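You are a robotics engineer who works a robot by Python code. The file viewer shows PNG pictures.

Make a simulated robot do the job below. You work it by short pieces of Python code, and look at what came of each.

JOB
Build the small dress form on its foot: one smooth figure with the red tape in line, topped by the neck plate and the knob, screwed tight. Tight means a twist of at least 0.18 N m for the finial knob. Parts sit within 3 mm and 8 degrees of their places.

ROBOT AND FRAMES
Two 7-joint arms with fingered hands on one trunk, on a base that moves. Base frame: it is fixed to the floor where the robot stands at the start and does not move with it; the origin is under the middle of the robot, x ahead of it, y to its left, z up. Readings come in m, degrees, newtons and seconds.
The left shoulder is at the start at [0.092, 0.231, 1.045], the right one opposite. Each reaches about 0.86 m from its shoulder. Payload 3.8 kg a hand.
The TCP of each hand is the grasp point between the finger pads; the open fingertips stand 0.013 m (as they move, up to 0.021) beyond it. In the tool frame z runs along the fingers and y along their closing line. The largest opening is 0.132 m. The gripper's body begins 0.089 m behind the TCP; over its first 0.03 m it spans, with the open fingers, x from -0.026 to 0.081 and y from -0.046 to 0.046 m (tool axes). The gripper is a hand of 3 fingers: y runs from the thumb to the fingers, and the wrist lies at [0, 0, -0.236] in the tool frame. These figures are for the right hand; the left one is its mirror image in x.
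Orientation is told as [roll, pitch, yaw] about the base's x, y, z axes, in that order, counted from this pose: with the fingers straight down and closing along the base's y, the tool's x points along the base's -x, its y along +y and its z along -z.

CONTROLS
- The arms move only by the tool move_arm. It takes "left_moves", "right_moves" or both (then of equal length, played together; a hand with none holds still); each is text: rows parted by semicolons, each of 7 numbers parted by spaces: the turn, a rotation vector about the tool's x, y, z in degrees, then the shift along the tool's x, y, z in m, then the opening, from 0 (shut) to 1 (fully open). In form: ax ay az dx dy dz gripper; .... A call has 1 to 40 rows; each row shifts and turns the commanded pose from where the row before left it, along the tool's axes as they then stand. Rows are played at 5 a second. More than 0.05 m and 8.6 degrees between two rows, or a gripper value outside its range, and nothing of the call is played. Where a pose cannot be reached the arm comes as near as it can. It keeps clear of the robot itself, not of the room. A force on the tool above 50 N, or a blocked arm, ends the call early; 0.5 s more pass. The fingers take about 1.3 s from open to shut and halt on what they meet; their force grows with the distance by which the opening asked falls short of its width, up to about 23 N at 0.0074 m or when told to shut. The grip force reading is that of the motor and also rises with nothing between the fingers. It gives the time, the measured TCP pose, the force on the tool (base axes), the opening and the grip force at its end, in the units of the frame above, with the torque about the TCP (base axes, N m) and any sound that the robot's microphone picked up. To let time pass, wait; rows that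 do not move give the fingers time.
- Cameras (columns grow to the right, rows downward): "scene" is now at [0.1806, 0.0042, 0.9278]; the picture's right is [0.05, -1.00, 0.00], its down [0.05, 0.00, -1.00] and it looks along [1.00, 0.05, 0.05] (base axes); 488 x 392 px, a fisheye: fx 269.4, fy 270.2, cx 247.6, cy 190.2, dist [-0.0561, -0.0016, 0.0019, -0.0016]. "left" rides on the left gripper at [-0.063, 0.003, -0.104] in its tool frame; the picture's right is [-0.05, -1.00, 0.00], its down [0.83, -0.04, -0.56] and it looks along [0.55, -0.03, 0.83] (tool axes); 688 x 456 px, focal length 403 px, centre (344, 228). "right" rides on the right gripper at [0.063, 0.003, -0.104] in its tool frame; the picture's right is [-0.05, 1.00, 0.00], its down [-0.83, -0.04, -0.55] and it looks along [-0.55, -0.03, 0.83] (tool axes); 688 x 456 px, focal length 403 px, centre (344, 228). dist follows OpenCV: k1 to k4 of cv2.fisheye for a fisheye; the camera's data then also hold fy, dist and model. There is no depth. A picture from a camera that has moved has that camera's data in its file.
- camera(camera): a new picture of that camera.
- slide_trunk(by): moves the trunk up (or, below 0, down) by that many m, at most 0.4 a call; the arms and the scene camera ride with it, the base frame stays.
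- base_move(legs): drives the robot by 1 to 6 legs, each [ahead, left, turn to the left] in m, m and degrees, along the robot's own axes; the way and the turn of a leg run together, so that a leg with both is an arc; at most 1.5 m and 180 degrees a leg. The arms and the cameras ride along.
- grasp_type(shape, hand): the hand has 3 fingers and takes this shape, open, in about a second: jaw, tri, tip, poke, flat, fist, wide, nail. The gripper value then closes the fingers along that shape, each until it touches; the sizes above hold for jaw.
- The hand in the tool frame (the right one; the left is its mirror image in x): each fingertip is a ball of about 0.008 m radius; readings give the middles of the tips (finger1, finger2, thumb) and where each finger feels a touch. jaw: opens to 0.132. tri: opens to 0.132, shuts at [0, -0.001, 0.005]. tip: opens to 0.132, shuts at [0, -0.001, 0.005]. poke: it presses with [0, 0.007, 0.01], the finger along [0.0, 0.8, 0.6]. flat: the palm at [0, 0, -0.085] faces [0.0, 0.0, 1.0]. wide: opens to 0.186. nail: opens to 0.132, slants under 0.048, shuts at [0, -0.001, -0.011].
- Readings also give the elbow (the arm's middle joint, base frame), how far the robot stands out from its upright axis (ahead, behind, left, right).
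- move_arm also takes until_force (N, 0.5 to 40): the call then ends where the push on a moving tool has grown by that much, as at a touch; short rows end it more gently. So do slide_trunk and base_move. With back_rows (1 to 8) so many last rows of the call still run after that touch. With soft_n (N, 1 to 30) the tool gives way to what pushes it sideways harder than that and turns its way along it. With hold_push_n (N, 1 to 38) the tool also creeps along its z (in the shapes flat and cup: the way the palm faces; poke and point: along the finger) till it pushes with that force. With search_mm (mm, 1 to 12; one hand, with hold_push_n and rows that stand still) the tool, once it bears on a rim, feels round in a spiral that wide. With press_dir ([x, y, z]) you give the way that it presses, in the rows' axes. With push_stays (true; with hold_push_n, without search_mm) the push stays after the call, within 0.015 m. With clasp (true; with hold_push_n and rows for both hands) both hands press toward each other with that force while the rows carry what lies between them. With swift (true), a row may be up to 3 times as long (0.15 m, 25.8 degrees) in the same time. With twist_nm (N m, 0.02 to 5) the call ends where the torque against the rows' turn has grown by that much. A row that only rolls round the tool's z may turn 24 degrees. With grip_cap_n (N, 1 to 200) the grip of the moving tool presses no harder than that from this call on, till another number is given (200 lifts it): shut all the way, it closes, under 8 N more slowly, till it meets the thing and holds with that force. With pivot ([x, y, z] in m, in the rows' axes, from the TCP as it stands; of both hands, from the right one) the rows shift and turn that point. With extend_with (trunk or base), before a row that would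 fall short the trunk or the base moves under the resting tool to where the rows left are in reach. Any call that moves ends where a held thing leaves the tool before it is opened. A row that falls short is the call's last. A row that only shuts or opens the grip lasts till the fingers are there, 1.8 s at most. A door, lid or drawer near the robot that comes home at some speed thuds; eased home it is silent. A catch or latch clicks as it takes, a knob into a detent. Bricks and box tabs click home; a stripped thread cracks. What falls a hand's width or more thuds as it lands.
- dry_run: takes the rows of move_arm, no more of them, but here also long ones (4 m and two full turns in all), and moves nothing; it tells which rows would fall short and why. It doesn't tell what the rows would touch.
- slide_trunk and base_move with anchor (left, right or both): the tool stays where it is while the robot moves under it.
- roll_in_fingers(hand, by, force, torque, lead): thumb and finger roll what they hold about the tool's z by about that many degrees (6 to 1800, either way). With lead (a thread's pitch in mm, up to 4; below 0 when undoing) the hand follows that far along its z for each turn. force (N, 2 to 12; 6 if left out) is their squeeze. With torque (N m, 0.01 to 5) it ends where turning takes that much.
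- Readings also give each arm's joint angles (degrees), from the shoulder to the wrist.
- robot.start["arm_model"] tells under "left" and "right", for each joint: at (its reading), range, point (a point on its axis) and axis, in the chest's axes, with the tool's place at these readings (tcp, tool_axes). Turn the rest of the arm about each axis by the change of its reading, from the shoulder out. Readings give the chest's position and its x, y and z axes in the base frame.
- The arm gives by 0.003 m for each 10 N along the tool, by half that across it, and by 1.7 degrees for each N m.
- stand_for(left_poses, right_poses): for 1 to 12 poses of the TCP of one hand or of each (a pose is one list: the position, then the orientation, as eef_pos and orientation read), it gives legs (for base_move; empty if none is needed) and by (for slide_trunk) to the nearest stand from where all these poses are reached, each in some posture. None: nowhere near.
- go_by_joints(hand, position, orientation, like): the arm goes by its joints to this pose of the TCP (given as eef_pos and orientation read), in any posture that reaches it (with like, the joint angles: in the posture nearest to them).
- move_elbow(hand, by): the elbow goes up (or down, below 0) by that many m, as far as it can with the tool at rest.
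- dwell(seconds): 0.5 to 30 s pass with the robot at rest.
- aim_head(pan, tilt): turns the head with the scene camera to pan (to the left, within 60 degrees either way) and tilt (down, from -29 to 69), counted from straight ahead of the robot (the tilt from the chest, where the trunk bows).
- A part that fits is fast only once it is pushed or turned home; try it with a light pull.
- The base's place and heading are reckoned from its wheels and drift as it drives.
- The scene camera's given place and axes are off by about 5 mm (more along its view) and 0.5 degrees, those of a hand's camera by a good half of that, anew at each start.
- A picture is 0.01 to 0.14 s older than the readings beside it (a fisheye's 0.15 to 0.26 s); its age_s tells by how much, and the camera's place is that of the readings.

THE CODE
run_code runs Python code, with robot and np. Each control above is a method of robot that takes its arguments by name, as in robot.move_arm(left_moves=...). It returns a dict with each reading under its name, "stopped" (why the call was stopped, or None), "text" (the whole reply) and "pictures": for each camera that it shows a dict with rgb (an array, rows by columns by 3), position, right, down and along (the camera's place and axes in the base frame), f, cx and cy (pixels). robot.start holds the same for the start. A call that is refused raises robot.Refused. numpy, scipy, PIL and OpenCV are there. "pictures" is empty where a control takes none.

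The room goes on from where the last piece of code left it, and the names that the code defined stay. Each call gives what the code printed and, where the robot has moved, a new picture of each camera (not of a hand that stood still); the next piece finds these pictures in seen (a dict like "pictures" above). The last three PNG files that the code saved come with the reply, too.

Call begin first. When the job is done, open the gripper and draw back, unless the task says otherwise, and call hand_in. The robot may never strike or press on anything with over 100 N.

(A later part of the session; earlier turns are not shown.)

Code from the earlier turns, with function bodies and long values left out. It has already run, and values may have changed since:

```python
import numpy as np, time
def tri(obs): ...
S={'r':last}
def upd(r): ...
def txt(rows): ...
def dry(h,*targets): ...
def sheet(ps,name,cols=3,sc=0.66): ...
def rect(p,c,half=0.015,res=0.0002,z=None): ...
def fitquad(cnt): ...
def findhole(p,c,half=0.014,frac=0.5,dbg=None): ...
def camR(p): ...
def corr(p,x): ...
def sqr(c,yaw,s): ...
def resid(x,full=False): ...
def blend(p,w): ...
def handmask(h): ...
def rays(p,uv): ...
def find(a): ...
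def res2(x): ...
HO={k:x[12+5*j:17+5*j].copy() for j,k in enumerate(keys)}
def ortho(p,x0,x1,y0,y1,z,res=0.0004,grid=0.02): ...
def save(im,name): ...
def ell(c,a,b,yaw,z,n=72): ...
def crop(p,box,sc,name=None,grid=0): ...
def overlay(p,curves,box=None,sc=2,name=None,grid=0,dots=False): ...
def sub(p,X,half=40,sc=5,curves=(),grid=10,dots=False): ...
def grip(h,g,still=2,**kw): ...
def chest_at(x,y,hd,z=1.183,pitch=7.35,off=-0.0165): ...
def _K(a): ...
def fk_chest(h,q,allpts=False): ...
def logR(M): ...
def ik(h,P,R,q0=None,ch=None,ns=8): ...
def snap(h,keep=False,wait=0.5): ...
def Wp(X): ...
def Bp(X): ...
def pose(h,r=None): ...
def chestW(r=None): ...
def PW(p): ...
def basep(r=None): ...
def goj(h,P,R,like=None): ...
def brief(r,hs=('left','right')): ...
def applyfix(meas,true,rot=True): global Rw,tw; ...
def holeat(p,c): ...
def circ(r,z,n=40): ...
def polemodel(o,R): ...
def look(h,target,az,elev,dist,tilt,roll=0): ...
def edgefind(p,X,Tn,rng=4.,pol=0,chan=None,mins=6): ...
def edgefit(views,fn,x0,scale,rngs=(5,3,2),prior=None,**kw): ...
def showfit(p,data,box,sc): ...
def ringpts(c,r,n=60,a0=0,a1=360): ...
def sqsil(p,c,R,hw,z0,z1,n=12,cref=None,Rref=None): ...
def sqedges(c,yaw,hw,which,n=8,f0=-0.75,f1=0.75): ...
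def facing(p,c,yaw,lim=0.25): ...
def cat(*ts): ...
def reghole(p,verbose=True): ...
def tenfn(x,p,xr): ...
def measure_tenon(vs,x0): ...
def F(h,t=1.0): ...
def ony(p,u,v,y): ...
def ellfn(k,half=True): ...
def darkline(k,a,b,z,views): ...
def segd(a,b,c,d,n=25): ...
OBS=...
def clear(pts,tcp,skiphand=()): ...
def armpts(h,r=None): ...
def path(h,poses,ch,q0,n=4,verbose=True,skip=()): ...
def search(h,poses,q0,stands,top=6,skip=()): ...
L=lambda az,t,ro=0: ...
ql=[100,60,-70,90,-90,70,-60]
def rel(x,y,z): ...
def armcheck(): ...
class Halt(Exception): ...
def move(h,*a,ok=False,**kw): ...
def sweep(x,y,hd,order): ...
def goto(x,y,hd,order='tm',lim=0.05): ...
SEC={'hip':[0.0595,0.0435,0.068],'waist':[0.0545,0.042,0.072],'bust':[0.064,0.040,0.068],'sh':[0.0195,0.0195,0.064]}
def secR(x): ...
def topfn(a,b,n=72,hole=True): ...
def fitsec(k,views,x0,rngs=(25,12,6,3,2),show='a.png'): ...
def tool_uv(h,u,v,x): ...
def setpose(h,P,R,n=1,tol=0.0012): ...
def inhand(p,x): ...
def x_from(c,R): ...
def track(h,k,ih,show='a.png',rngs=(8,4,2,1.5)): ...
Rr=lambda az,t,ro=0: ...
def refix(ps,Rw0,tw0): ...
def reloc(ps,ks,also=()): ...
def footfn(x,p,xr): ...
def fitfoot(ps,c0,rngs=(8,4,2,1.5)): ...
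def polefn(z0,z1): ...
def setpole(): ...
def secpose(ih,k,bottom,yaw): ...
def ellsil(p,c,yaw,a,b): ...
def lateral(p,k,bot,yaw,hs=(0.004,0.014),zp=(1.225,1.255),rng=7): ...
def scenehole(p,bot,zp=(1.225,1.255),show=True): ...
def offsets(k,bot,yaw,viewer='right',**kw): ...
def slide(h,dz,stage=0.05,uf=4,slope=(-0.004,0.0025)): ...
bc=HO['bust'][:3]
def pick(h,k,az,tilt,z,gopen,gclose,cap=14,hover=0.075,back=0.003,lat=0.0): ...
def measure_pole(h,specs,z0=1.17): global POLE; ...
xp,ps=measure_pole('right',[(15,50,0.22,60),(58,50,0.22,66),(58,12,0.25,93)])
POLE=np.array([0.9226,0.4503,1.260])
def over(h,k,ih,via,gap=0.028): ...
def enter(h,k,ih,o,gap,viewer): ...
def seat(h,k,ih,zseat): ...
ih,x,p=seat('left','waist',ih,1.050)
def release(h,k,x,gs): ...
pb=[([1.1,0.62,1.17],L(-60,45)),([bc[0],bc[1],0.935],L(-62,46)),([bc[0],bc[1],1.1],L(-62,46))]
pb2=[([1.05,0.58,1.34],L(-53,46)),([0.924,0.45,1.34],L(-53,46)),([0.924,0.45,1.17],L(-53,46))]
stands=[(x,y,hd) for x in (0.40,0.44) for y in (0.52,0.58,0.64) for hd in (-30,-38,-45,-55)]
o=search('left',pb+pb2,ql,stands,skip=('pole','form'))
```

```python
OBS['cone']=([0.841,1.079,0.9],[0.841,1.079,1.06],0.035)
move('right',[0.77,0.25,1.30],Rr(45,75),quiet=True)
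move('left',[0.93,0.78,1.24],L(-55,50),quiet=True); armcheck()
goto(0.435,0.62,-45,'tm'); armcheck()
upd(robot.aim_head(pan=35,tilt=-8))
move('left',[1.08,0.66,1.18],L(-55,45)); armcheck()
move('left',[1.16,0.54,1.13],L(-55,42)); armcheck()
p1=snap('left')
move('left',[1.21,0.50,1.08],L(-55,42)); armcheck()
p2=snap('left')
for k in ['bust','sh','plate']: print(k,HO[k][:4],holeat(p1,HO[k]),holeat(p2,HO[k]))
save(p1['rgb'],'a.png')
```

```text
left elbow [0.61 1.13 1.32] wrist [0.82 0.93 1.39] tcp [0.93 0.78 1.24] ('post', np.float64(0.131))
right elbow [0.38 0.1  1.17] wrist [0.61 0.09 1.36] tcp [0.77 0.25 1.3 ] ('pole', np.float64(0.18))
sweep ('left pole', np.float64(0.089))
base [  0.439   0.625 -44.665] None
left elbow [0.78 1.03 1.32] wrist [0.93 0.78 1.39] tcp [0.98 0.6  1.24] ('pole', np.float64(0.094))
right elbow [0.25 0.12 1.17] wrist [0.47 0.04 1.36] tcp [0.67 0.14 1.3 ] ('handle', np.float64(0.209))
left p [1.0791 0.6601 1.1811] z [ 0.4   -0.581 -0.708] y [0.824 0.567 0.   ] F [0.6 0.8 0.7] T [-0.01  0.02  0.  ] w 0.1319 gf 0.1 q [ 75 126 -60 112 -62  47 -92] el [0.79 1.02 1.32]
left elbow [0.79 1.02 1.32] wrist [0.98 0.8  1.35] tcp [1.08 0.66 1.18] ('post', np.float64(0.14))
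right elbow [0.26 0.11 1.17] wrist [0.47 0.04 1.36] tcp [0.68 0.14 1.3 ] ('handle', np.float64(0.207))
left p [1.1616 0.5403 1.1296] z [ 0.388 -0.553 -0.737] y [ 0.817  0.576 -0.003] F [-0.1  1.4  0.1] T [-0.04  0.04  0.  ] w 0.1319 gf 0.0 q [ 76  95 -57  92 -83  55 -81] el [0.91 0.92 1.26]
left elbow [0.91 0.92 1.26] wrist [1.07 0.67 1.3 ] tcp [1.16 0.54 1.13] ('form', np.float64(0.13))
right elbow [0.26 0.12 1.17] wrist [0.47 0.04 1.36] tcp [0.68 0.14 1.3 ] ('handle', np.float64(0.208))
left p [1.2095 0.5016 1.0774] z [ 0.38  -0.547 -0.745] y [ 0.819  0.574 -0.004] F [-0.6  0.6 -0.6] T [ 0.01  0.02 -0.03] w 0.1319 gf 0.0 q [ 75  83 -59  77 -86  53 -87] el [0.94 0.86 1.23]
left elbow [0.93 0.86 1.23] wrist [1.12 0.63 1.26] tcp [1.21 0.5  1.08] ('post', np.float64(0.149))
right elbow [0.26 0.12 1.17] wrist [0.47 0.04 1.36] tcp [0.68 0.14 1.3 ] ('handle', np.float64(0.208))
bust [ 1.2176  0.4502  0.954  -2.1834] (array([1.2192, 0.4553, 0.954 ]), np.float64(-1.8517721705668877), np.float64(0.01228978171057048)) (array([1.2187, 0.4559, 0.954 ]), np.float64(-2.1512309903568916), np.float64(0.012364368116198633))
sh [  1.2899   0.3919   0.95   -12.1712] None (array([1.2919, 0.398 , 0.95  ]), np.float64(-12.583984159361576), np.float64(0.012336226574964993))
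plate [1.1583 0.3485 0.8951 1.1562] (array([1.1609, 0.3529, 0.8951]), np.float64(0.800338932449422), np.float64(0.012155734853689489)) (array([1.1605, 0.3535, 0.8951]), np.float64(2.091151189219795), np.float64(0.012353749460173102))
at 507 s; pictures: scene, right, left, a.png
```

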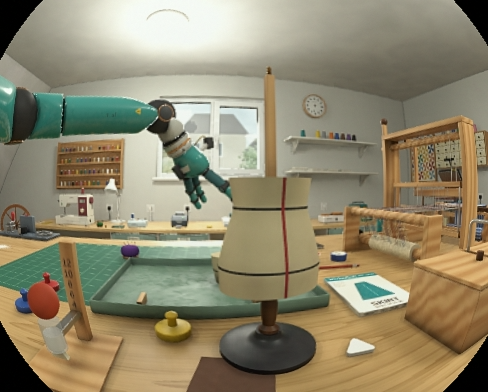

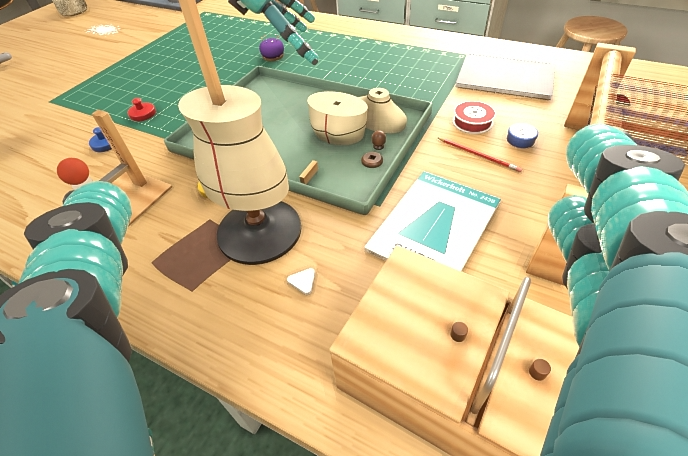

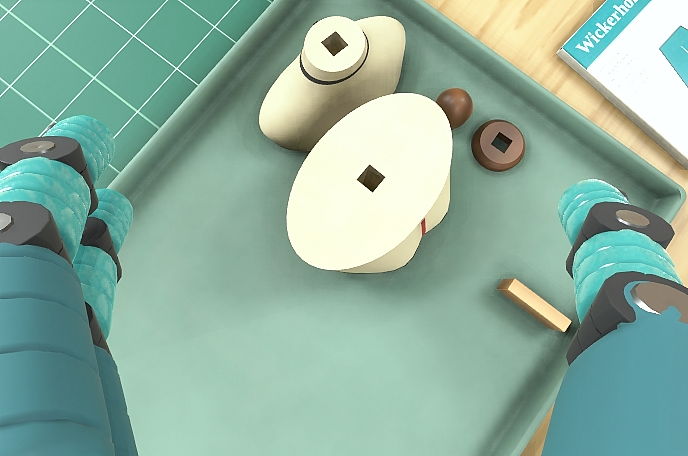

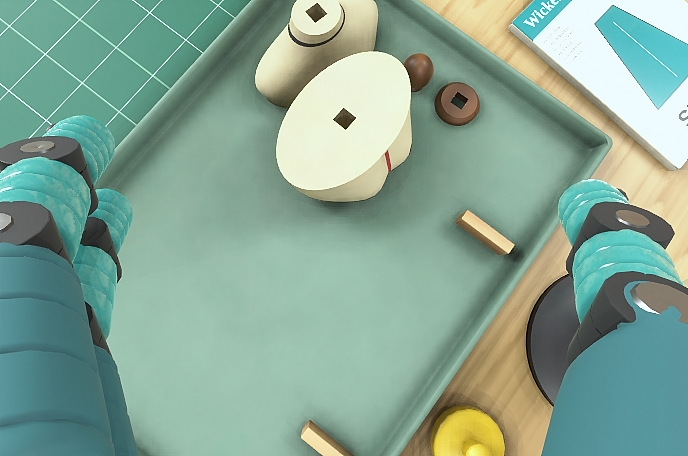

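```python
reloc([p1,p2],['bust','sh','plate'])
ih=pick('left','bust',-66,47,0.934,1.0,0.4,lat=0.0)
r=move('left',d=[0,0,0.04],step=0.006,still=4)
ih,x,p=track('left','bust',ih)
```

```text
bust [1.6 5.1 0. ] yaw -1.9 (-2.2) side 12.3
plate [2.6 4.4 0. ] yaw 0.8 (1.2) side 12.2
bust [1.1 5.7 0. ] yaw -2.2 (-2.2) side 12.4
sh [1.9 6.1 0. ] yaw -12.6 (-12.2) side 12.3
plate [2.2 5.  0. ] yaw 2.1 (1.2) side 12.4
fix: shift mm [-1.9 -5.3] rot -0.59 rms mm 0.24 n 5
left p [1.2175 0.4508 1.0094] z [ 0.291 -0.671 -0.682] y [ 0.916  0.401 -0.004] F [ 0.4 -0.1 -0.1] T [-0.    0.01 -0.01] w 0.1319 gf 0.0 q [  67   73  -55   67  -77   44 -110] el [0.94 0.83 1.18]
clear ('post', np.float64(0.092))
hole (array([1.2176, 0.4499, 0.954 ]), np.float64(-2.0185364550779137), np.float64(0.01231952903783129))
left p [1.2161 0.4535 0.9342] z [ 0.292 -0.671 -0.682] y [ 0.915  0.402 -0.004] F [0.1 0.9 0.7] T [-0.04  0.01  0.01] w 0.1319 gf 0.1 q [  60   69  -55   64  -77   37 -114] el [0.94 0.82 1.14]
clear ('post', np.float64(0.053))
left p [1.2153 0.4528 0.9356] z [ 0.291 -0.67  -0.683] y [ 0.915  0.403 -0.005] F [-0.1  0.1  0.1] T [-0.06  0.03 -0.03] w 0.0856 gf 13.7 q [  60   69  -55   64  -76   37 -114] el [0.94 0.82 1.14]
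  stopped: None ['left_mean force: [0.06, -0.02, 0.29]', 'left_touch: [[-0.0098, 0.0395, 0.005], [0.0127, 0.0438, 0.0048], [-0.0006, -0.0555, 0.0064]]', 'right_mean force: [0.02, -0.09, -0.28]']
[[-0.0122, 0.0444, 0.0052], [0.0123, 0.0502, 0.0057], [-0.0001, -0.0621, 0.0035]]
bust top [1.2141 0.4477 0.9539] axis [ 0.007 -0.001  1.   ] yaw 0.0 bottom [1.2136 0.4478 0.8859] (0.32, 80)
left p [1.2156 0.4527 0.9747] z [ 0.293 -0.67  -0.682] y [ 0.916  0.402 -0.001] F [ 0.3 -0.1 -1.2] T [ 0.02  0.02 -0.02] w 0.0839 gf 13.6 q [  65   72  -57   66  -76   40 -112] el [0.94 0.83 1.16]
  stopped: None ['left_mean force: [-0.24, -0.09, -0.72]', 'left_touch: [[-0.01, 0.0397, 0.0049], [0.0131, 0.0428, 0.0048], [-0.0005, -0.056, 0.0068]]', 'right_mean force: [-0.25, -0.09, -0.01]']
bust top [1.2147 0.4472 0.993 ] axis [0.02  0.001 1.   ] yaw 0.3 bottom [1.2134 0.4471 0.925 ] (0.34, 76)
  in hand mm [-16.1  -3.6  -9.9] moved mm [-0.1  0.1  0. ] turned deg [ 0.31  0.21 -0.86]
at 518 s; pictures: scene, left, a.png
```

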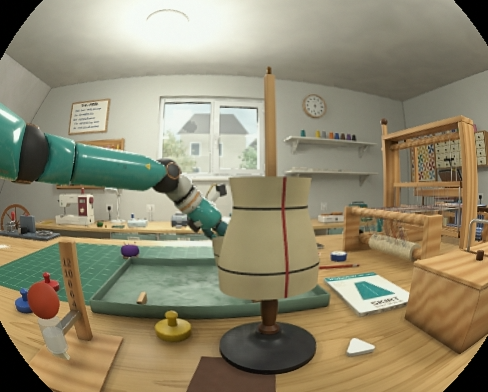

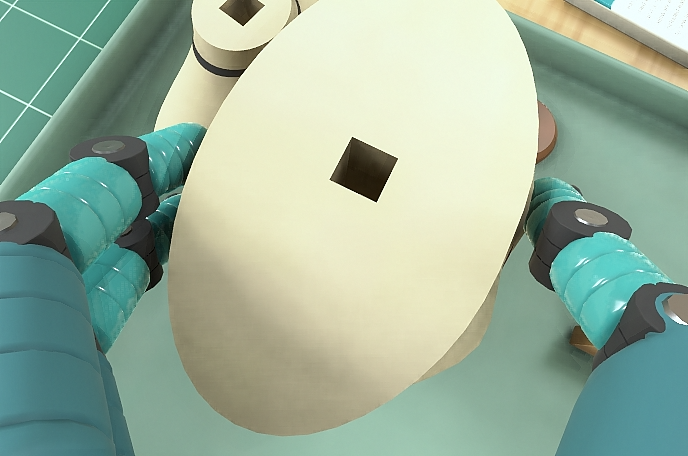

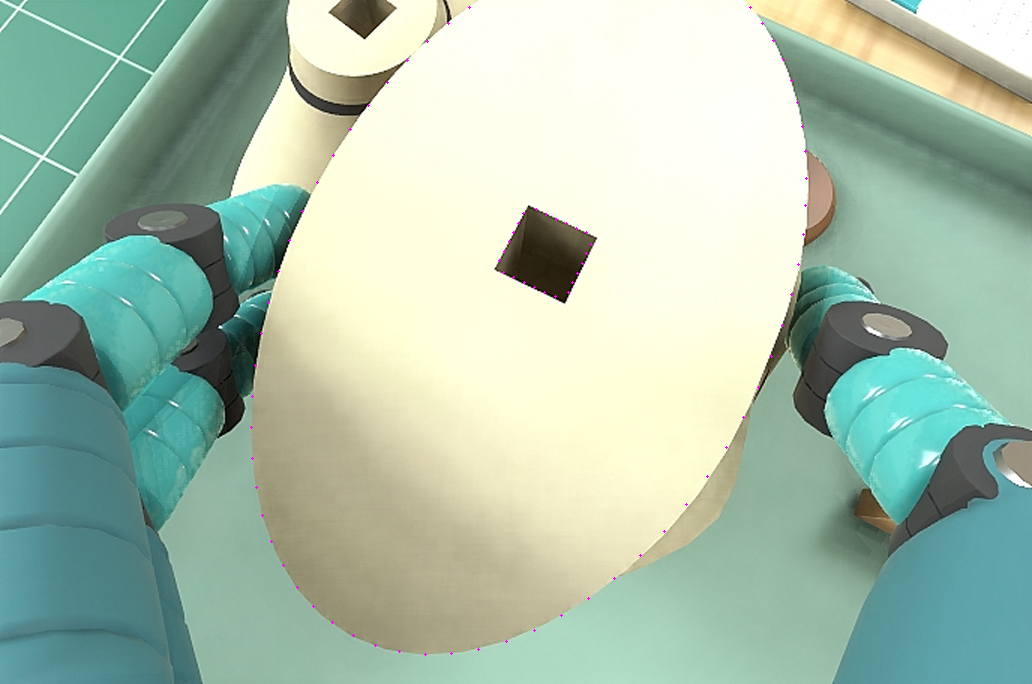

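```python
move('left',[1.15,0.58,1.20],L(-62,47),step=0.02); armcheck()
ih,x,p=track('left','bust',ih,show=None)
for az,el,dd,tl in [(5,50,0.22,60),(45,50,0.22,66),(45,12,0.25,93),(55,12,0.25,93)]:
    P,R=look('right',POLE,az,el,dd,tl); print(az,el,P); path('right',[pose('right'),([0.72,0.30,1.36],Rr(15,55)),(P,R)],chestW(),S['r']['right_joint angles'],n=6)
```

```text
left p [1.1497 0.5813 1.2027] z [ 0.346 -0.644 -0.682] y [0.882 0.471 0.002] F [-0.5 -0.4 -0.7] T [0.03 0.   0.  ] w 0.0833 gf 14.2 q [ 71 104 -47  91 -68  58 -98] el [0.88 0.95 1.28]
  stopped: None ['left_touch: [[-0.01, 0.039, 0.0056], [0.0131, 0.0432, 0.0051], [0.0, -0.0554, 0.0066]]']
left elbow [0.88 0.95 1.28] wrist [1.07 0.73 1.36] tcp [1.15 0.58 1.2 ] ('form', np.float64(0.159))
right elbow [0.25 0.12 1.17] wrist [0.47 0.04 1.36] tcp [0.67 0.14 1.3 ] ('handle', np.float64(0.207))
bust top [1.1497 0.5749 1.2189] axis [0.014 0.002 1.   ] yaw 4.9 bottom [1.1488 0.5747 1.1509] (0.47, 77)
  in hand mm [-16.   -3.7  -9.8] moved mm [ 0.1 -0.1  0.1] turned deg [-0.2  -0.1  -0.13]
5 50 [0.8396 0.446  1.3219]
    [  65.   67.  -13.   92.  -54.   66. -123.] err 0.0000 marg 49 [0.25 0.12 1.17] ('handle', np.float64(0.207))
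    [106.  65. -41. 104. -72.  71. -74.] err 0.0000 marg 39 [0.32 0.14 1.32] ('pole', np.float64(0.195))
    [ 122.   42.  -60.  107. -103.   63.  -34.] err 0.0000 marg 35 [0.45 0.21 1.36] ('pole', np.float64(0.023))
45 50 [0.8694 0.4014 1.3286]
    [  65.   67.  -13.   92.  -54.   66. -123.] err 0.0000 marg 49 [0.25 0.12 1.17] ('handle', np.float64(0.207))
    [106.  65. -41. 104. -72.  71. -74.] err 0.0000 marg 39 [0.32 0.14 1.32] ('pole', np.float64(0.195))
    [ 102.   35.  -43.   78.  -63.   61. -112.] err 0.0000 marg 42 [0.47 0.18 1.26] ('pole', np.float64(0.017))
45 12 [0.8233 0.3552 1.2543]
    [  65.   67.  -13.   92.  -54.   66. -123.] err 0.0000 marg 49 [0.25 0.12 1.17] ('handle', np.float64(0.207))
    [106.  65. -41. 104. -72.  71. -74.] err 0.0000 marg 39 [0.32 0.14 1.32] ('pole', np.float64(0.195))
    [  68.   36.  -28.   98.  -60.   43. -130.] err 0.0000 marg 35 [0.41 0.16 1.08] ('pole', np.float64(0.068))
55 12 [0.8413 0.3394 1.2543]
    [  65.   67.  -13.   92.  -54.   66. -123.] err 0.0000 marg 49 [0.25 0.12 1.17] ('handle', np.float64(0.207))
    [106.  65. -41. 104. -72.  71. -74.] err 0.0000 marg 39 [0.32 0.14 1.32] ('pole', np.float64(0.195))
    [  72.   29.  -25.   79.  -51.   61. -143.] err 0.0000 marg 29 [0.45 0.18 1.09] ('pole', np.float64(0.068))
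at 522 s; pictures: scene, left
```

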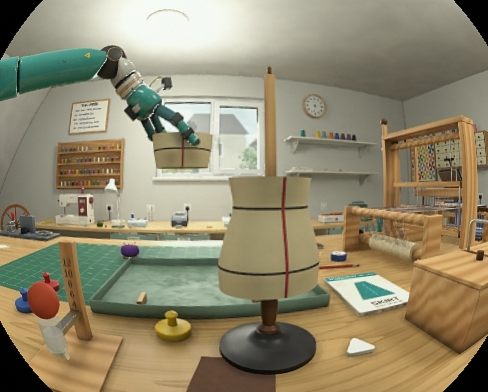

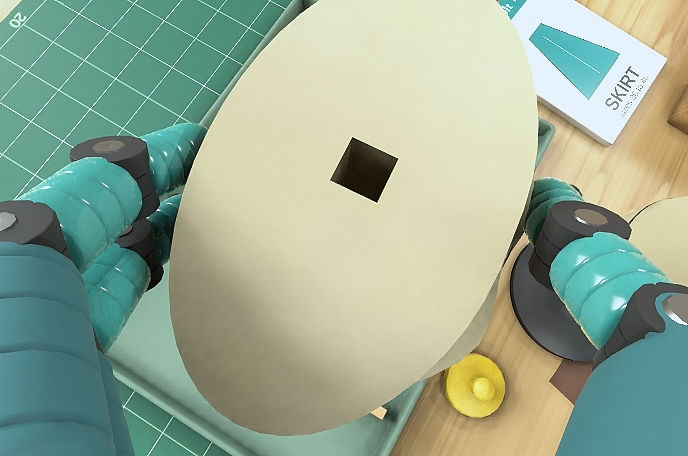

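```python
move('right',[0.72,0.30,1.36],Rr(15,55),quiet=True)
xp,ps=measure_pole('right',[(5,50,0.23,60),(48,50,0.23,66),(50,12,0.25,93)],z0=1.18); armcheck()
xw=fitsec('waist',ps[:2],[*xp[:2],1.1225,0,0,7],rngs=(8,4,2),show='a.png')
```

```text
pole [0.9238 0.452  8.3102 0.0057] (0.19, 148)
left elbow [0.88 0.95 1.28] wrist [1.07 0.73 1.36] tcp [1.15 0.58 1.2 ] ('form', np.float64(0.158))
right elbow [0.43 0.17 1.08] wrist [0.68 0.17 1.24] tcp [0.83 0.35 1.25] ('pole', np.float64(0.068))
waist top [0.9239 0.4515 1.1225] axis [-0.007 -0.004  1.   ] yaw 6.5 bottom [0.9244 0.4518 1.0505] (0.13, 168)
at 531 s; pictures: scene, right, c.png, a.png
```

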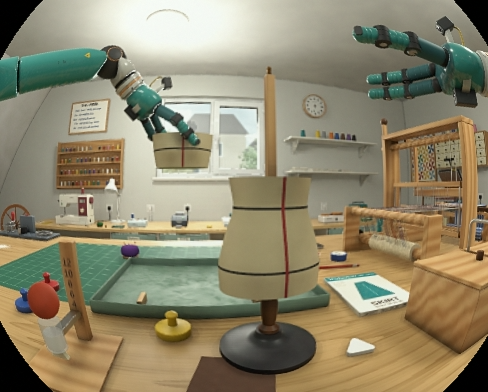

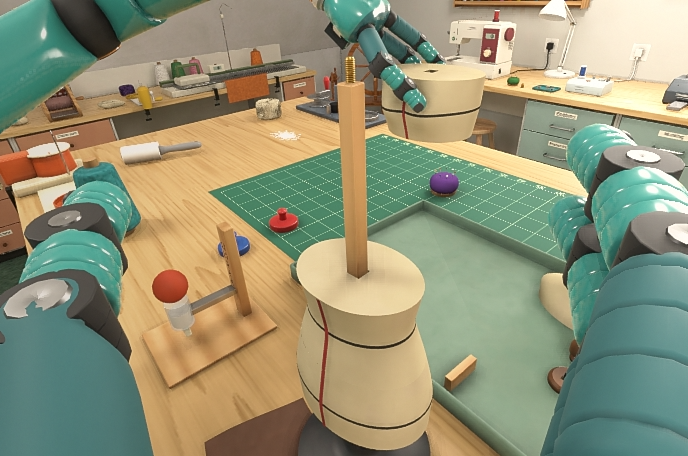

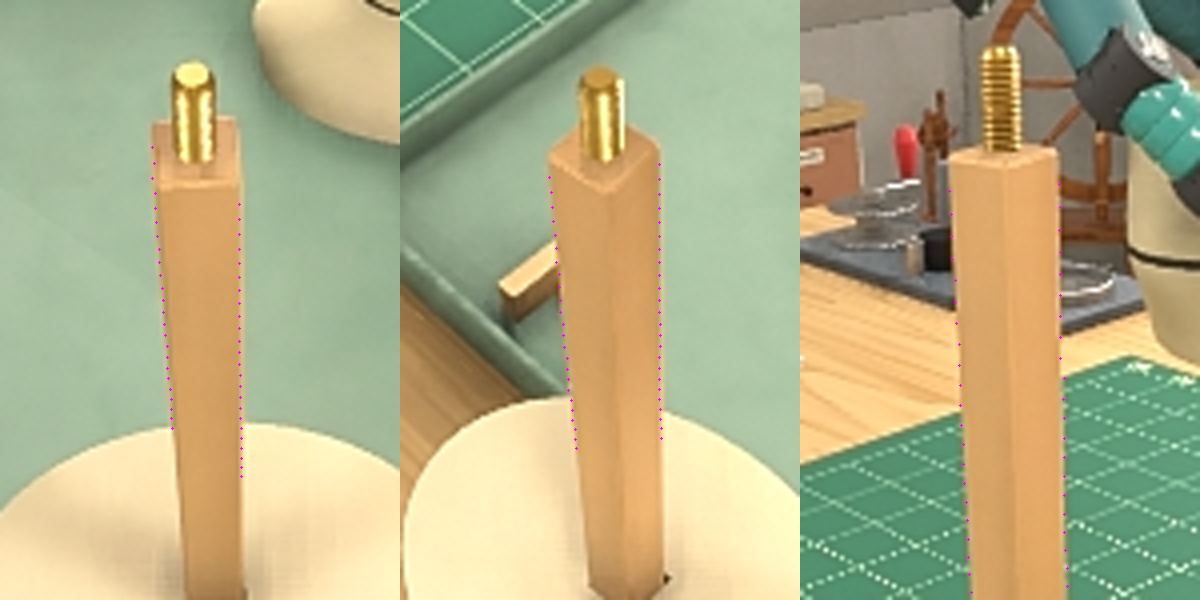

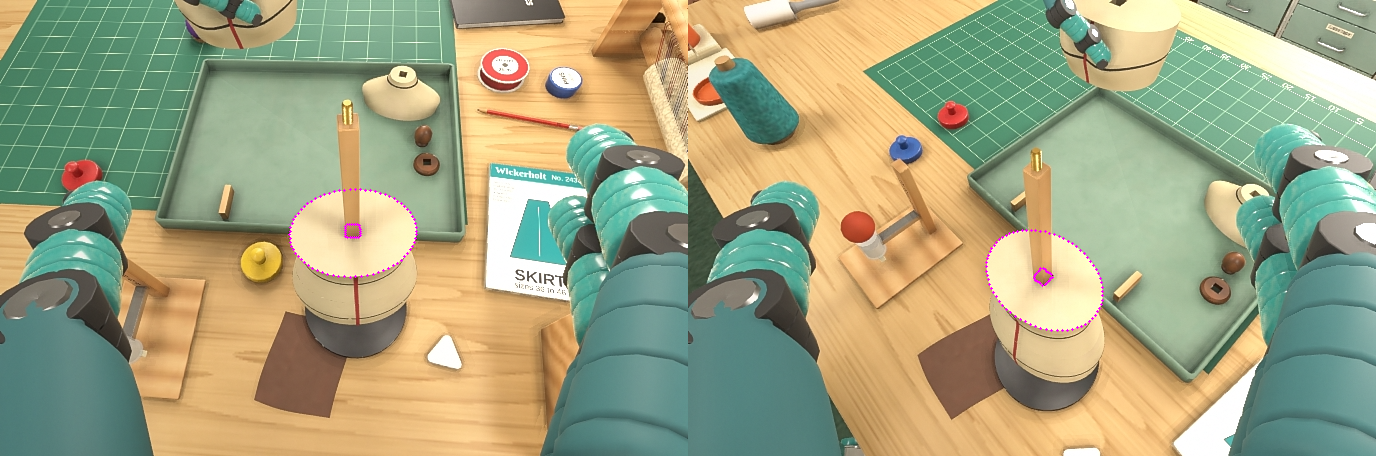

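```python
POLE=np.array([0.9238,0.4520,1.260]); PYAW=6.7; SYAW=6.7; setpole()
ih,x=over('left','bust',ih,[1.03,0.58,1.37])
bot=x[:3]-secR(x)[:,2]*0.068; print('left cam says',(bot-POLE)*1e3)
o=offsets('bust',bot,x[5],hs=(0.002,0.006))
```

```text
[0.9254 0.4571 1.3377] [ 0.3733 -0.6321 -0.6791]
    [ 70. 104. -46.  91. -68.  58. -98.] err 0.0000 marg 43 [0.88 0.95 1.28] ('cone', np.float64(0.161))
    [ 97.  98. -35.  95. -77.  90. -75.] err 0.0000 marg 25 [0.89 0.92 1.31] ('cone', np.float64(0.166))
    [114.  83. -51. 108. -85.  89. -49.] err 0.0000 marg 25 [0.91 0.84 1.34] ('cone', np.float64(0.208))
    [  89.   93.  -59.  136. -108.   63.  -31.] err 0.0000 marg 8 [0.91 0.89 1.28] ('pole', np.float64(0.118))
left p [1.03   0.5766 1.3694] z [ 0.371 -0.629 -0.683] y [0.869 0.495 0.016] F [-0.2  0.3 -0.5] T [ 0.    0.   -0.02] w 0.0833 gf 13.5 q [ 97  98 -36  94 -77  90 -75] el [0.89 0.92 1.31]
  stopped: None ['left_touch: [[-0.0107, 0.0393, 0.005], [0.0133, 0.0439, 0.0057], [0.0007, -0.0568, 0.0072]]']
bust top [1.0284 0.5717 1.3872] axis [-0.002  0.002  1.   ] yaw 6.7 bottom [1.0285 0.5715 1.3192] (0.25, 71)
  in hand mm [-15.6  -3.8  -9.6] moved mm [ 0.4 -0.1  0.2] turned deg [-0.22 -0.46 -0.05]
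left p [0.9265 0.4561 1.3384] z [ 0.369 -0.63  -0.683] y [0.869 0.494 0.014] F [-0.2 -0.5 -1.2] T [0.01 0.01 0.02] w 0.0832 gf 14.4 q [104  80 -40 110 -88  92 -48] el [0.92 0.83 1.32]
  stopped: None ['left_touch: [[-0.0091, 0.039, 0.0051], [0.0132, 0.044, 0.0052], [-0.0001, -0.0559, 0.0067]]']
bust top [0.9247 0.4515 1.3568] axis [-0.004  0.     1.   ] yaw 6.9 bottom [0.925  0.4515 1.2888] (0.28, 70)
  in hand mm [-15.5  -3.8  -9.5] moved mm [ 0.  -0.   0.1] turned deg [-0.13 -0.05 -0.05]
left cam says [ 1.23   -0.492  28.7897]
right right dir [ 0.77 -0.64] offset mm 0.87 sec [-0.45 -0.05] (0.2, 16) pole [-0.06  5.7 ] (0.2, 28)
scene hole (np.float64(266.87), np.float64(59.72)) z 1.2867 pole shift [1.92 5.35] offset mm -1.70
section - pole mm [2.13 1.2 ]
at 538 s; pictures: scene, left, a.png, b.png
```

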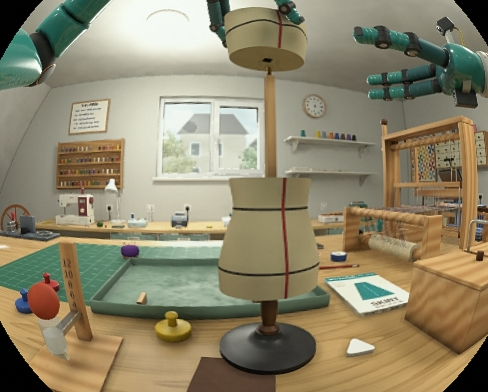

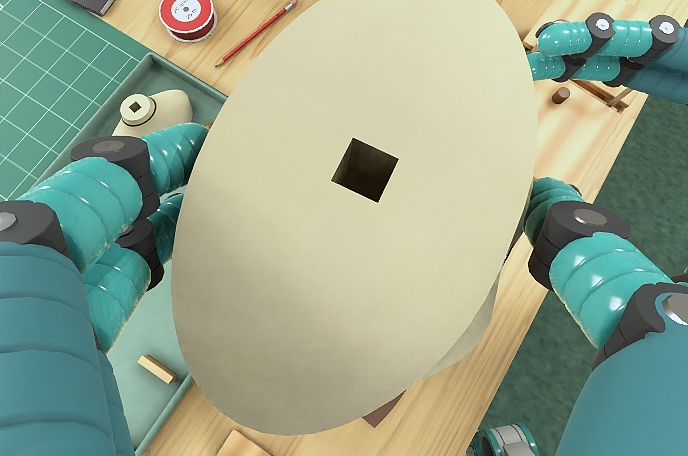

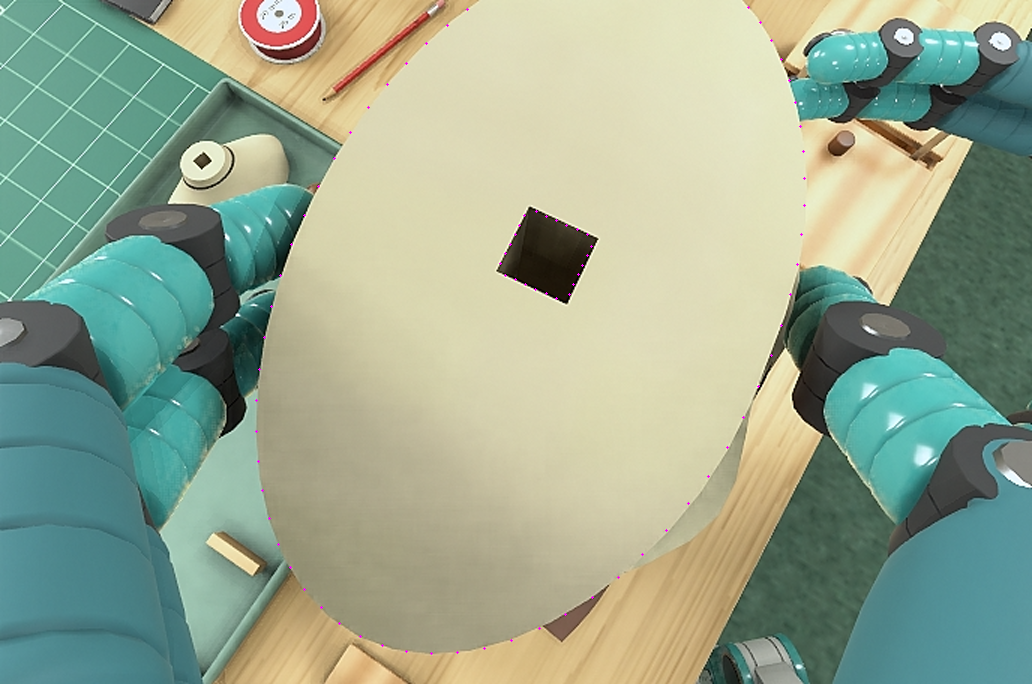

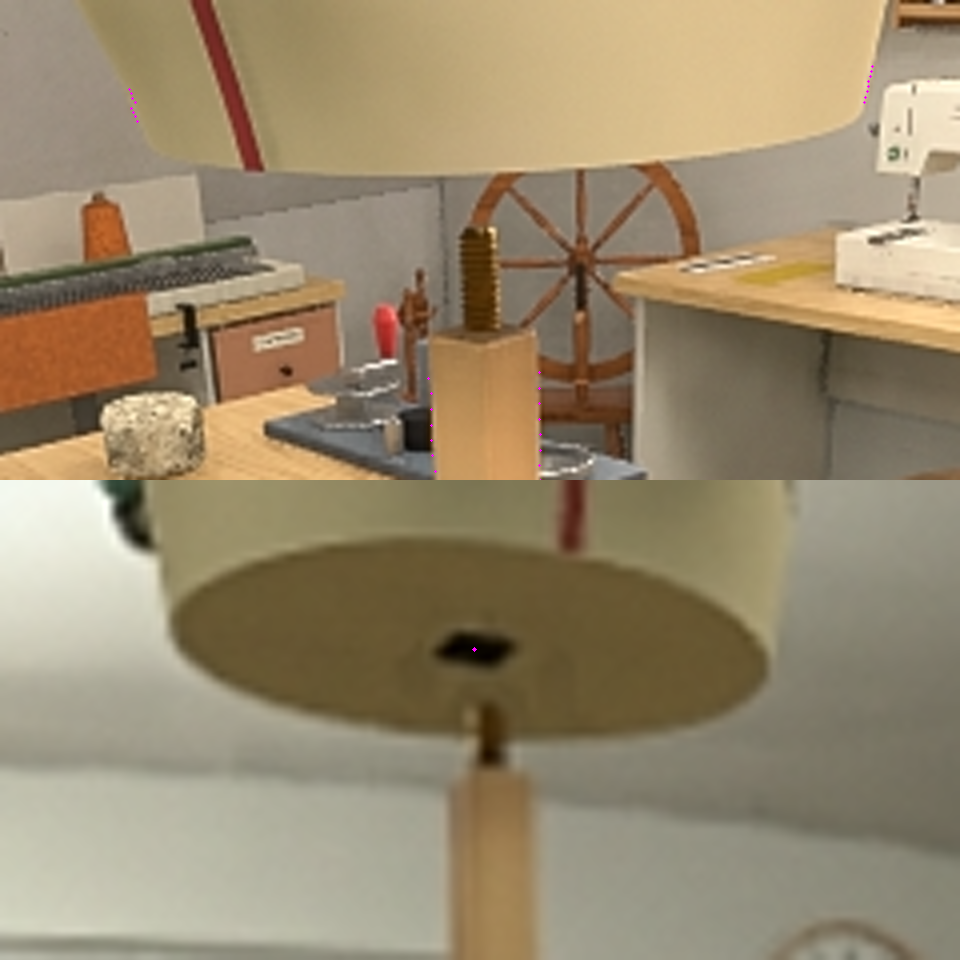

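```python
_lat=lateral
def lateral(p,k,bot,yaw,hs=None,**kw): return _lat(p,k,bot,yaw,hs=hs or ((0.002,0.006) if k in('bust','sh') else (0.004,0.014)),**kw)
ih,x,r=enter('left','bust',ih,[0.0020,0.0012],0.028,'right')
```

```text
bust top [0.9232 0.4512 1.3342] axis [-0.005  0.002  1.   ] yaw 6.8 bottom [0.9235 0.4511 1.2662] (0.24, 68)
  in hand mm [-15.5  -3.8  -9.5] moved mm [0.1 0.  0.1] turned deg [ 0.03 -0.04  0.04]
hand cam says [-0.3155 -0.9158  6.2119]
right right dir [ 0.77 -0.64] offset mm -0.70 sec [-1.22  0.4 ] (0.4, 15) pole [-0.18  5.55] (0.19, 26)
left p [0.9241 0.4563 1.2987] z [ 0.369 -0.63  -0.683] y [0.869 0.494 0.014] F [-0.3 -0.3 -0.7] T [-0.02 -0.02  0.01] w 0.0826 gf 13.7 q [ 99  83 -41 116 -90  87 -45] el [0.92 0.85 1.3 ]
  stopped: None ['left_touch: [[-0.0098, 0.0386, 0.0059], [0.0126, 0.043, 0.0045], [0.0014, -0.0562, 0.0056]]']
[ 0.3373 -0.1463 -0.83  ]
bust top [0.9223 0.4491 1.3165] axis [ 0.016 -0.031  0.999] yaw 6.7 bottom [0.9213 0.4512 1.2485] (0.21, 67)
  in hand mm [-16.   -4.1  -8.6] moved mm [-0.5 -0.4  0.9] turned deg [ 0.11  2.19 -0.02]
at 547 s; pictures: scene, left, b.png
```

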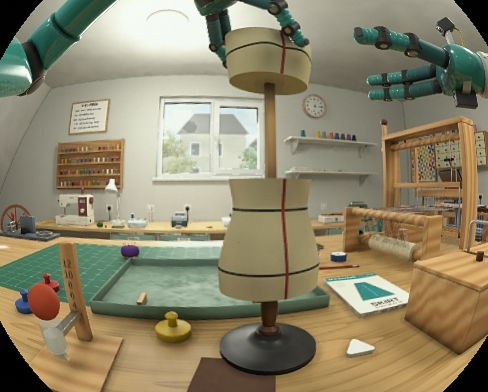

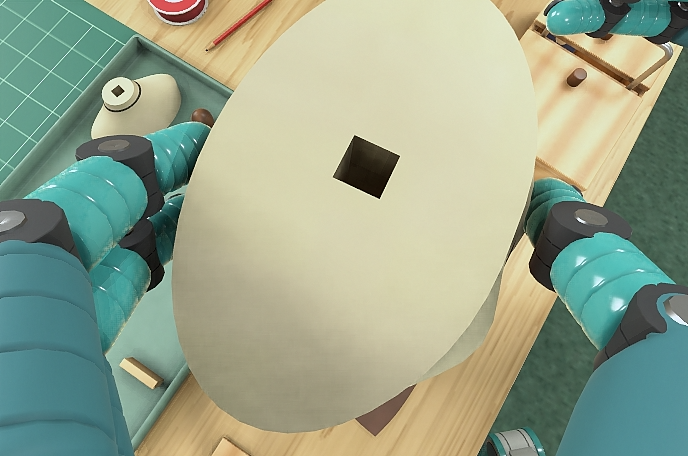

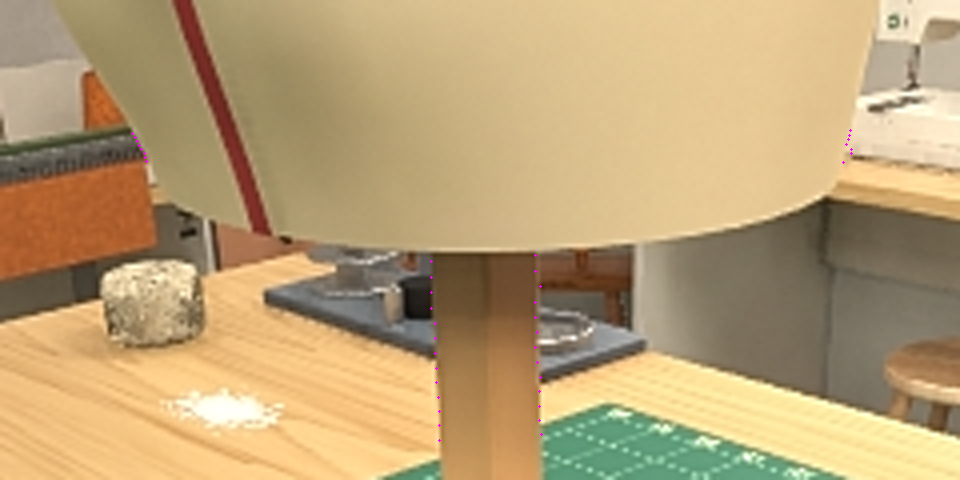

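```python
move('left',d=[-0.0006,0.0014,0],n=1,quiet=True)
ih,x,p=seat('left','bust',ih,1.1225)
```

```text
bust top [0.9228 0.451  1.3163] axis [ 0.009 -0.016  1.   ] yaw 6.7 bottom [0.9221 0.4521 1.2483] (0.27, 72)
  in hand mm [-15.8  -4.3  -8.9] moved mm [ 0.2 -0.1 -0.3] turned deg [ 0.02 -0.9  -0.04]
z 1.2549 F [ 0.62 -1.28  3.12] T [-0.11  0.1   0.  ] elbow [0.92 0.86 1.29] []
z 1.2113 F [ 0.27 -1.6   3.6 ] T [-0.17  0.21  0.  ] elbow [0.92 0.88 1.28] []
z 1.1835 F [ 0.63 -0.48  3.37] T [-0.08  0.13 -0.03] elbow [0.92 0.89 1.27] []
bust top [0.9226 0.4507 1.2011] axis [-0.005 -0.013  1.   ] yaw 6.5 bottom [0.9229 0.4516 1.1331] (0.23, 63)
  in hand mm [-15.8  -4.3  -9.3] moved mm [ 0.  -0.1 -0.3] turned deg [-0.35 -0.42  0.84]
left p [0.9248 0.4558 1.1719] z [ 0.364 -0.634 -0.682] y [0.869 0.495 0.004] F [-0.2 -0.1  3.1] T [-0.12  0.15  0.  ] w 0.0818 gf 13.8 q [  82   90  -45  132 -102   70  -36] el [0.92 0.89 1.27]
  stopped: stopped in row 11 (left hand): the force on the tool changed by as much as was asked; the commanded pose now lies on the row's line, as far along as the tool got ['left_touch: [[-0.01, 0.0395, 0.0063], [0.0133, 0.0432, 0.0051], [0.0015, -0.0559, 0.0061]]', "stopped in row 11 (left hand): the force on the tool changed by as much as was asked; the commanded pose now lies on the row's line, as far along as the tool got"]
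[0.2215 0.1197 2.78  ]
bust top [0.9229 0.449  1.1905] axis [-0.    -0.008  1.   ] yaw 6.5 bottom [0.9229 0.4495 1.1225] (0.25, 66)
  in hand mm [-15.7  -4.3  -9.3] moved mm [ 0.1 -0.  -0.1] turned deg [-0.02 -0.15 -0.04]
at 563 s; pictures: scene, left, a.png
```

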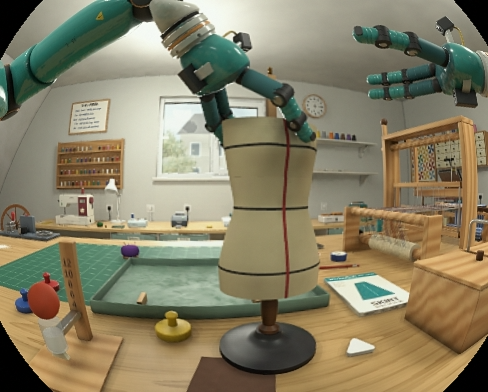

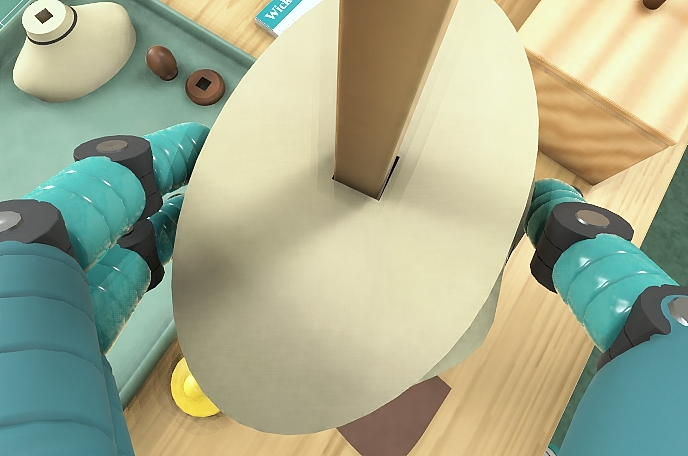

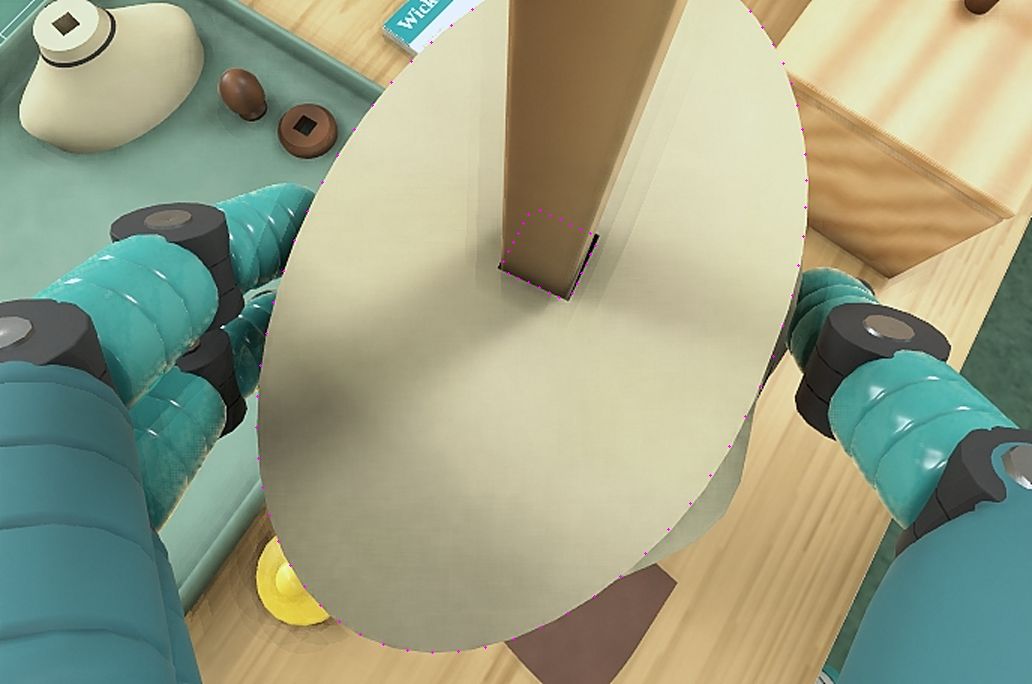

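```python
xb=release('left','bust',x,(0.7,0.8,1.0))
crop(snap('scene'),(200,100,340,310),4.5,'a.png')
```

```text
left p [0.9249 0.4557 1.1703] z [ 0.368 -0.632 -0.682] y [0.87  0.494 0.012] F [0.4 0.8 0.2] T [ 0.02 -0.   -0.02] w 0.1314 gf 0.1 q [  82   90  -45  132 -102   71  -36] el [0.92 0.88 1.27]
  stopped: None ['left_mean force: [-0.45, -0.04, -0.05]', 'right_mean force: [-0.02, 0.12, 0.3]']
bust top [0.9242 0.4516 1.1904] axis [0.03  0.001 1.   ] yaw 6.9 bottom [0.9221 0.4515 1.1224] (0.22, 62)
bust top [0.9238 0.4507 1.1891] axis [0.013 0.    1.   ] yaw 6.7 bottom [0.9229 0.4507 1.1211] (0.19, 65)
left p [0.8527 0.5763 1.2726] z [ 0.368 -0.633 -0.681] y [0.869 0.494 0.011] F [-0.5 -0.1  0.4] T [-0.02  0.    0.02] w 0.1314 gf 0.1 q [ 92 114 -30 138 -67  75 -45] el [0.83 0.99 1.32]
left elbow [0.83 0.99 1.32] wrist [0.77 0.73 1.43] tcp [0.85 0.58 1.27] ('pole', np.float64(0.073))
right elbow [0.43 0.17 1.08] wrist [0.68 0.17 1.25] tcp [0.83 0.35 1.26] ('pole', np.float64(0.071))
at 571 s; pictures: scene, left, a.png
```

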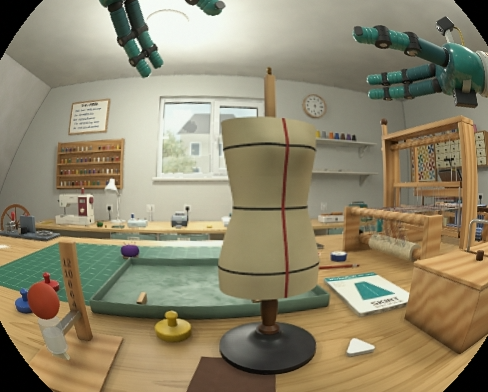

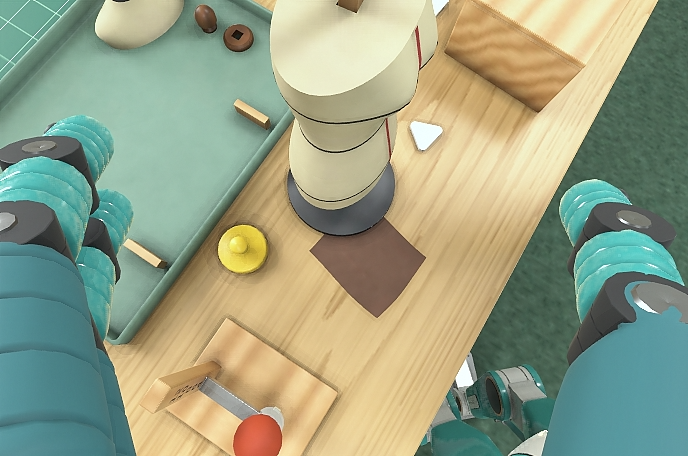

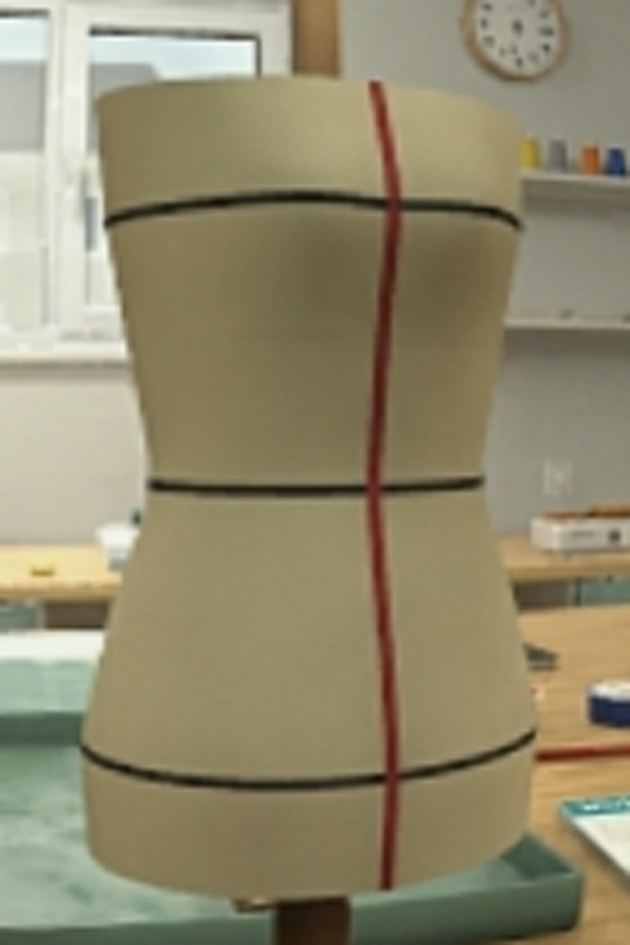

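```python
OBS['form']=([0.924,0.451,0.9],[0.924,0.451,1.17],0.07)
OBS['loom']=([1.08,0.0,1.03],[1.45,0.0,1.03],0.05)
sc_=HO['sh'][:3]
pA=[([1.2,0.36,1.1],Rr(30,15)),([sc_[0],sc_[1],1.0],Rr(25,12)),([sc_[0],sc_[1],0.948],Rr(25,12)),([1.2,0.44,1.0],Rr(80,12)),([1.18,0.44,0.948],Rr(134,12))]
pC=[([1.18,0.44,1.05],Rr(7,0)),([1.18,0.44,0.948],Rr(7,0)),([1.158,0.3485,1.0],Rr(45,0)),([1.158,0.3485,0.89],Rr(45,0)),([1.192,0.355,0.91],Rr(45,0))]
pE=[([1.05,0.33,1.35],Rr(60,0)),([0.924,0.452,1.35],Rr(97,0)),([0.924,0.452,1.25],Rr(97,0))]
stands=[(0.44,y,hd) for y in (0.30,0.36,0.42,0.48,0.54) for hd in (35,45,55,65)]
qr=[100,60,-70,90,-90,70,-60]
o=search('right',pA,qr,stands); print(); o=search('right',pC,qr,stands); print()
o=search('right',pE,[120,60,-70,80,-70,105,-100],stands+[(x,y,hd) for x in (0.3,0.37) for y in (0.36,0.44,0.52,0.6) for hd in (0,15,30,45)],skip=('pole','form'),top=10)
path('right',pE,chest_at(*o[0][3]),[120,60,-70,80,-70,105,-100],skip=('pole','form'));
```

```text
marg -43 elbowz 1.17 clear 0.103 (0.44, 0.3, 65)
marg -50 elbowz 1.15 clear 0.080 (0.44, 0.36, 65)
marg -52 elbowz 1.20 clear 0.016 (0.44, 0.48, 65)
marg -62 elbowz 1.11 clear 0.050 (0.44, 0.42, 65)
marg -72 elbowz 1.14 clear 0.074 (0.44, 0.36, 55)
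marg -82 elbowz 1.14 clear 0.057 (0.44, 0.42, 55)

marg 25 elbowz 1.25 clear 0.081 (0.44, 0.36, 65)
marg 25 elbowz 1.27 clear 0.065 (0.44, 0.42, 65)
marg 23 elbowz 1.24 clear 0.067 (0.44, 0.42, 55)
marg 23 elbowz 1.24 clear 0.085 (0.44, 0.3, 65)
marg 22 elbowz 1.23 clear 0.073 (0.44, 0.36, 55)
marg 21 elbowz 1.21 clear 0.053 (0.44, 0.42, 45)

marg 0 elbowz 1.43 clear 0.142 (0.44, 0.3, 45)
marg 0 elbowz 1.40 clear 0.139 (0.44, 0.3, 55)
marg 0 elbowz 1.43 clear 0.143 (0.44, 0.36, 35)
marg 0 elbowz 1.41 clear 0.140 (0.44, 0.36, 45)
marg 0 elbowz 1.42 clear 0.141 (0.44, 0.42, 35)
marg 0 elbowz 1.39 clear 0.136 (0.44, 0.42, 45)
marg 0 elbowz 1.40 clear 0.138 (0.44, 0.48, 35)
marg -3 elbowz 1.38 clear 0.132 (0.44, 0.54, 35)
marg -7 elbowz 1.43 clear 0.143 (0.44, 0.3, 35)
marg -11 elbowz 1.39 clear 0.135 (0.37, 0.44, 45)
    [ 148.   64. -131.   43.  -48.  115. -106.] err 0.0000 marg 0 [0.85 0.16 1.44] ('handle', np.float64(0.166))
    [ 148.   56. -115.   59.  -44.  111. -114.] err 0.0000 marg 0 [0.82 0.2  1.46] ('handle', np.float64(0.166))
    [ 140.   66. -108.   81.  -51.   99. -104.] err 0.0000 marg 7 [0.87 0.17 1.42] ('pole', np.float64(0.142))
at 571 s; pictures: none, as the robot has not moved
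```

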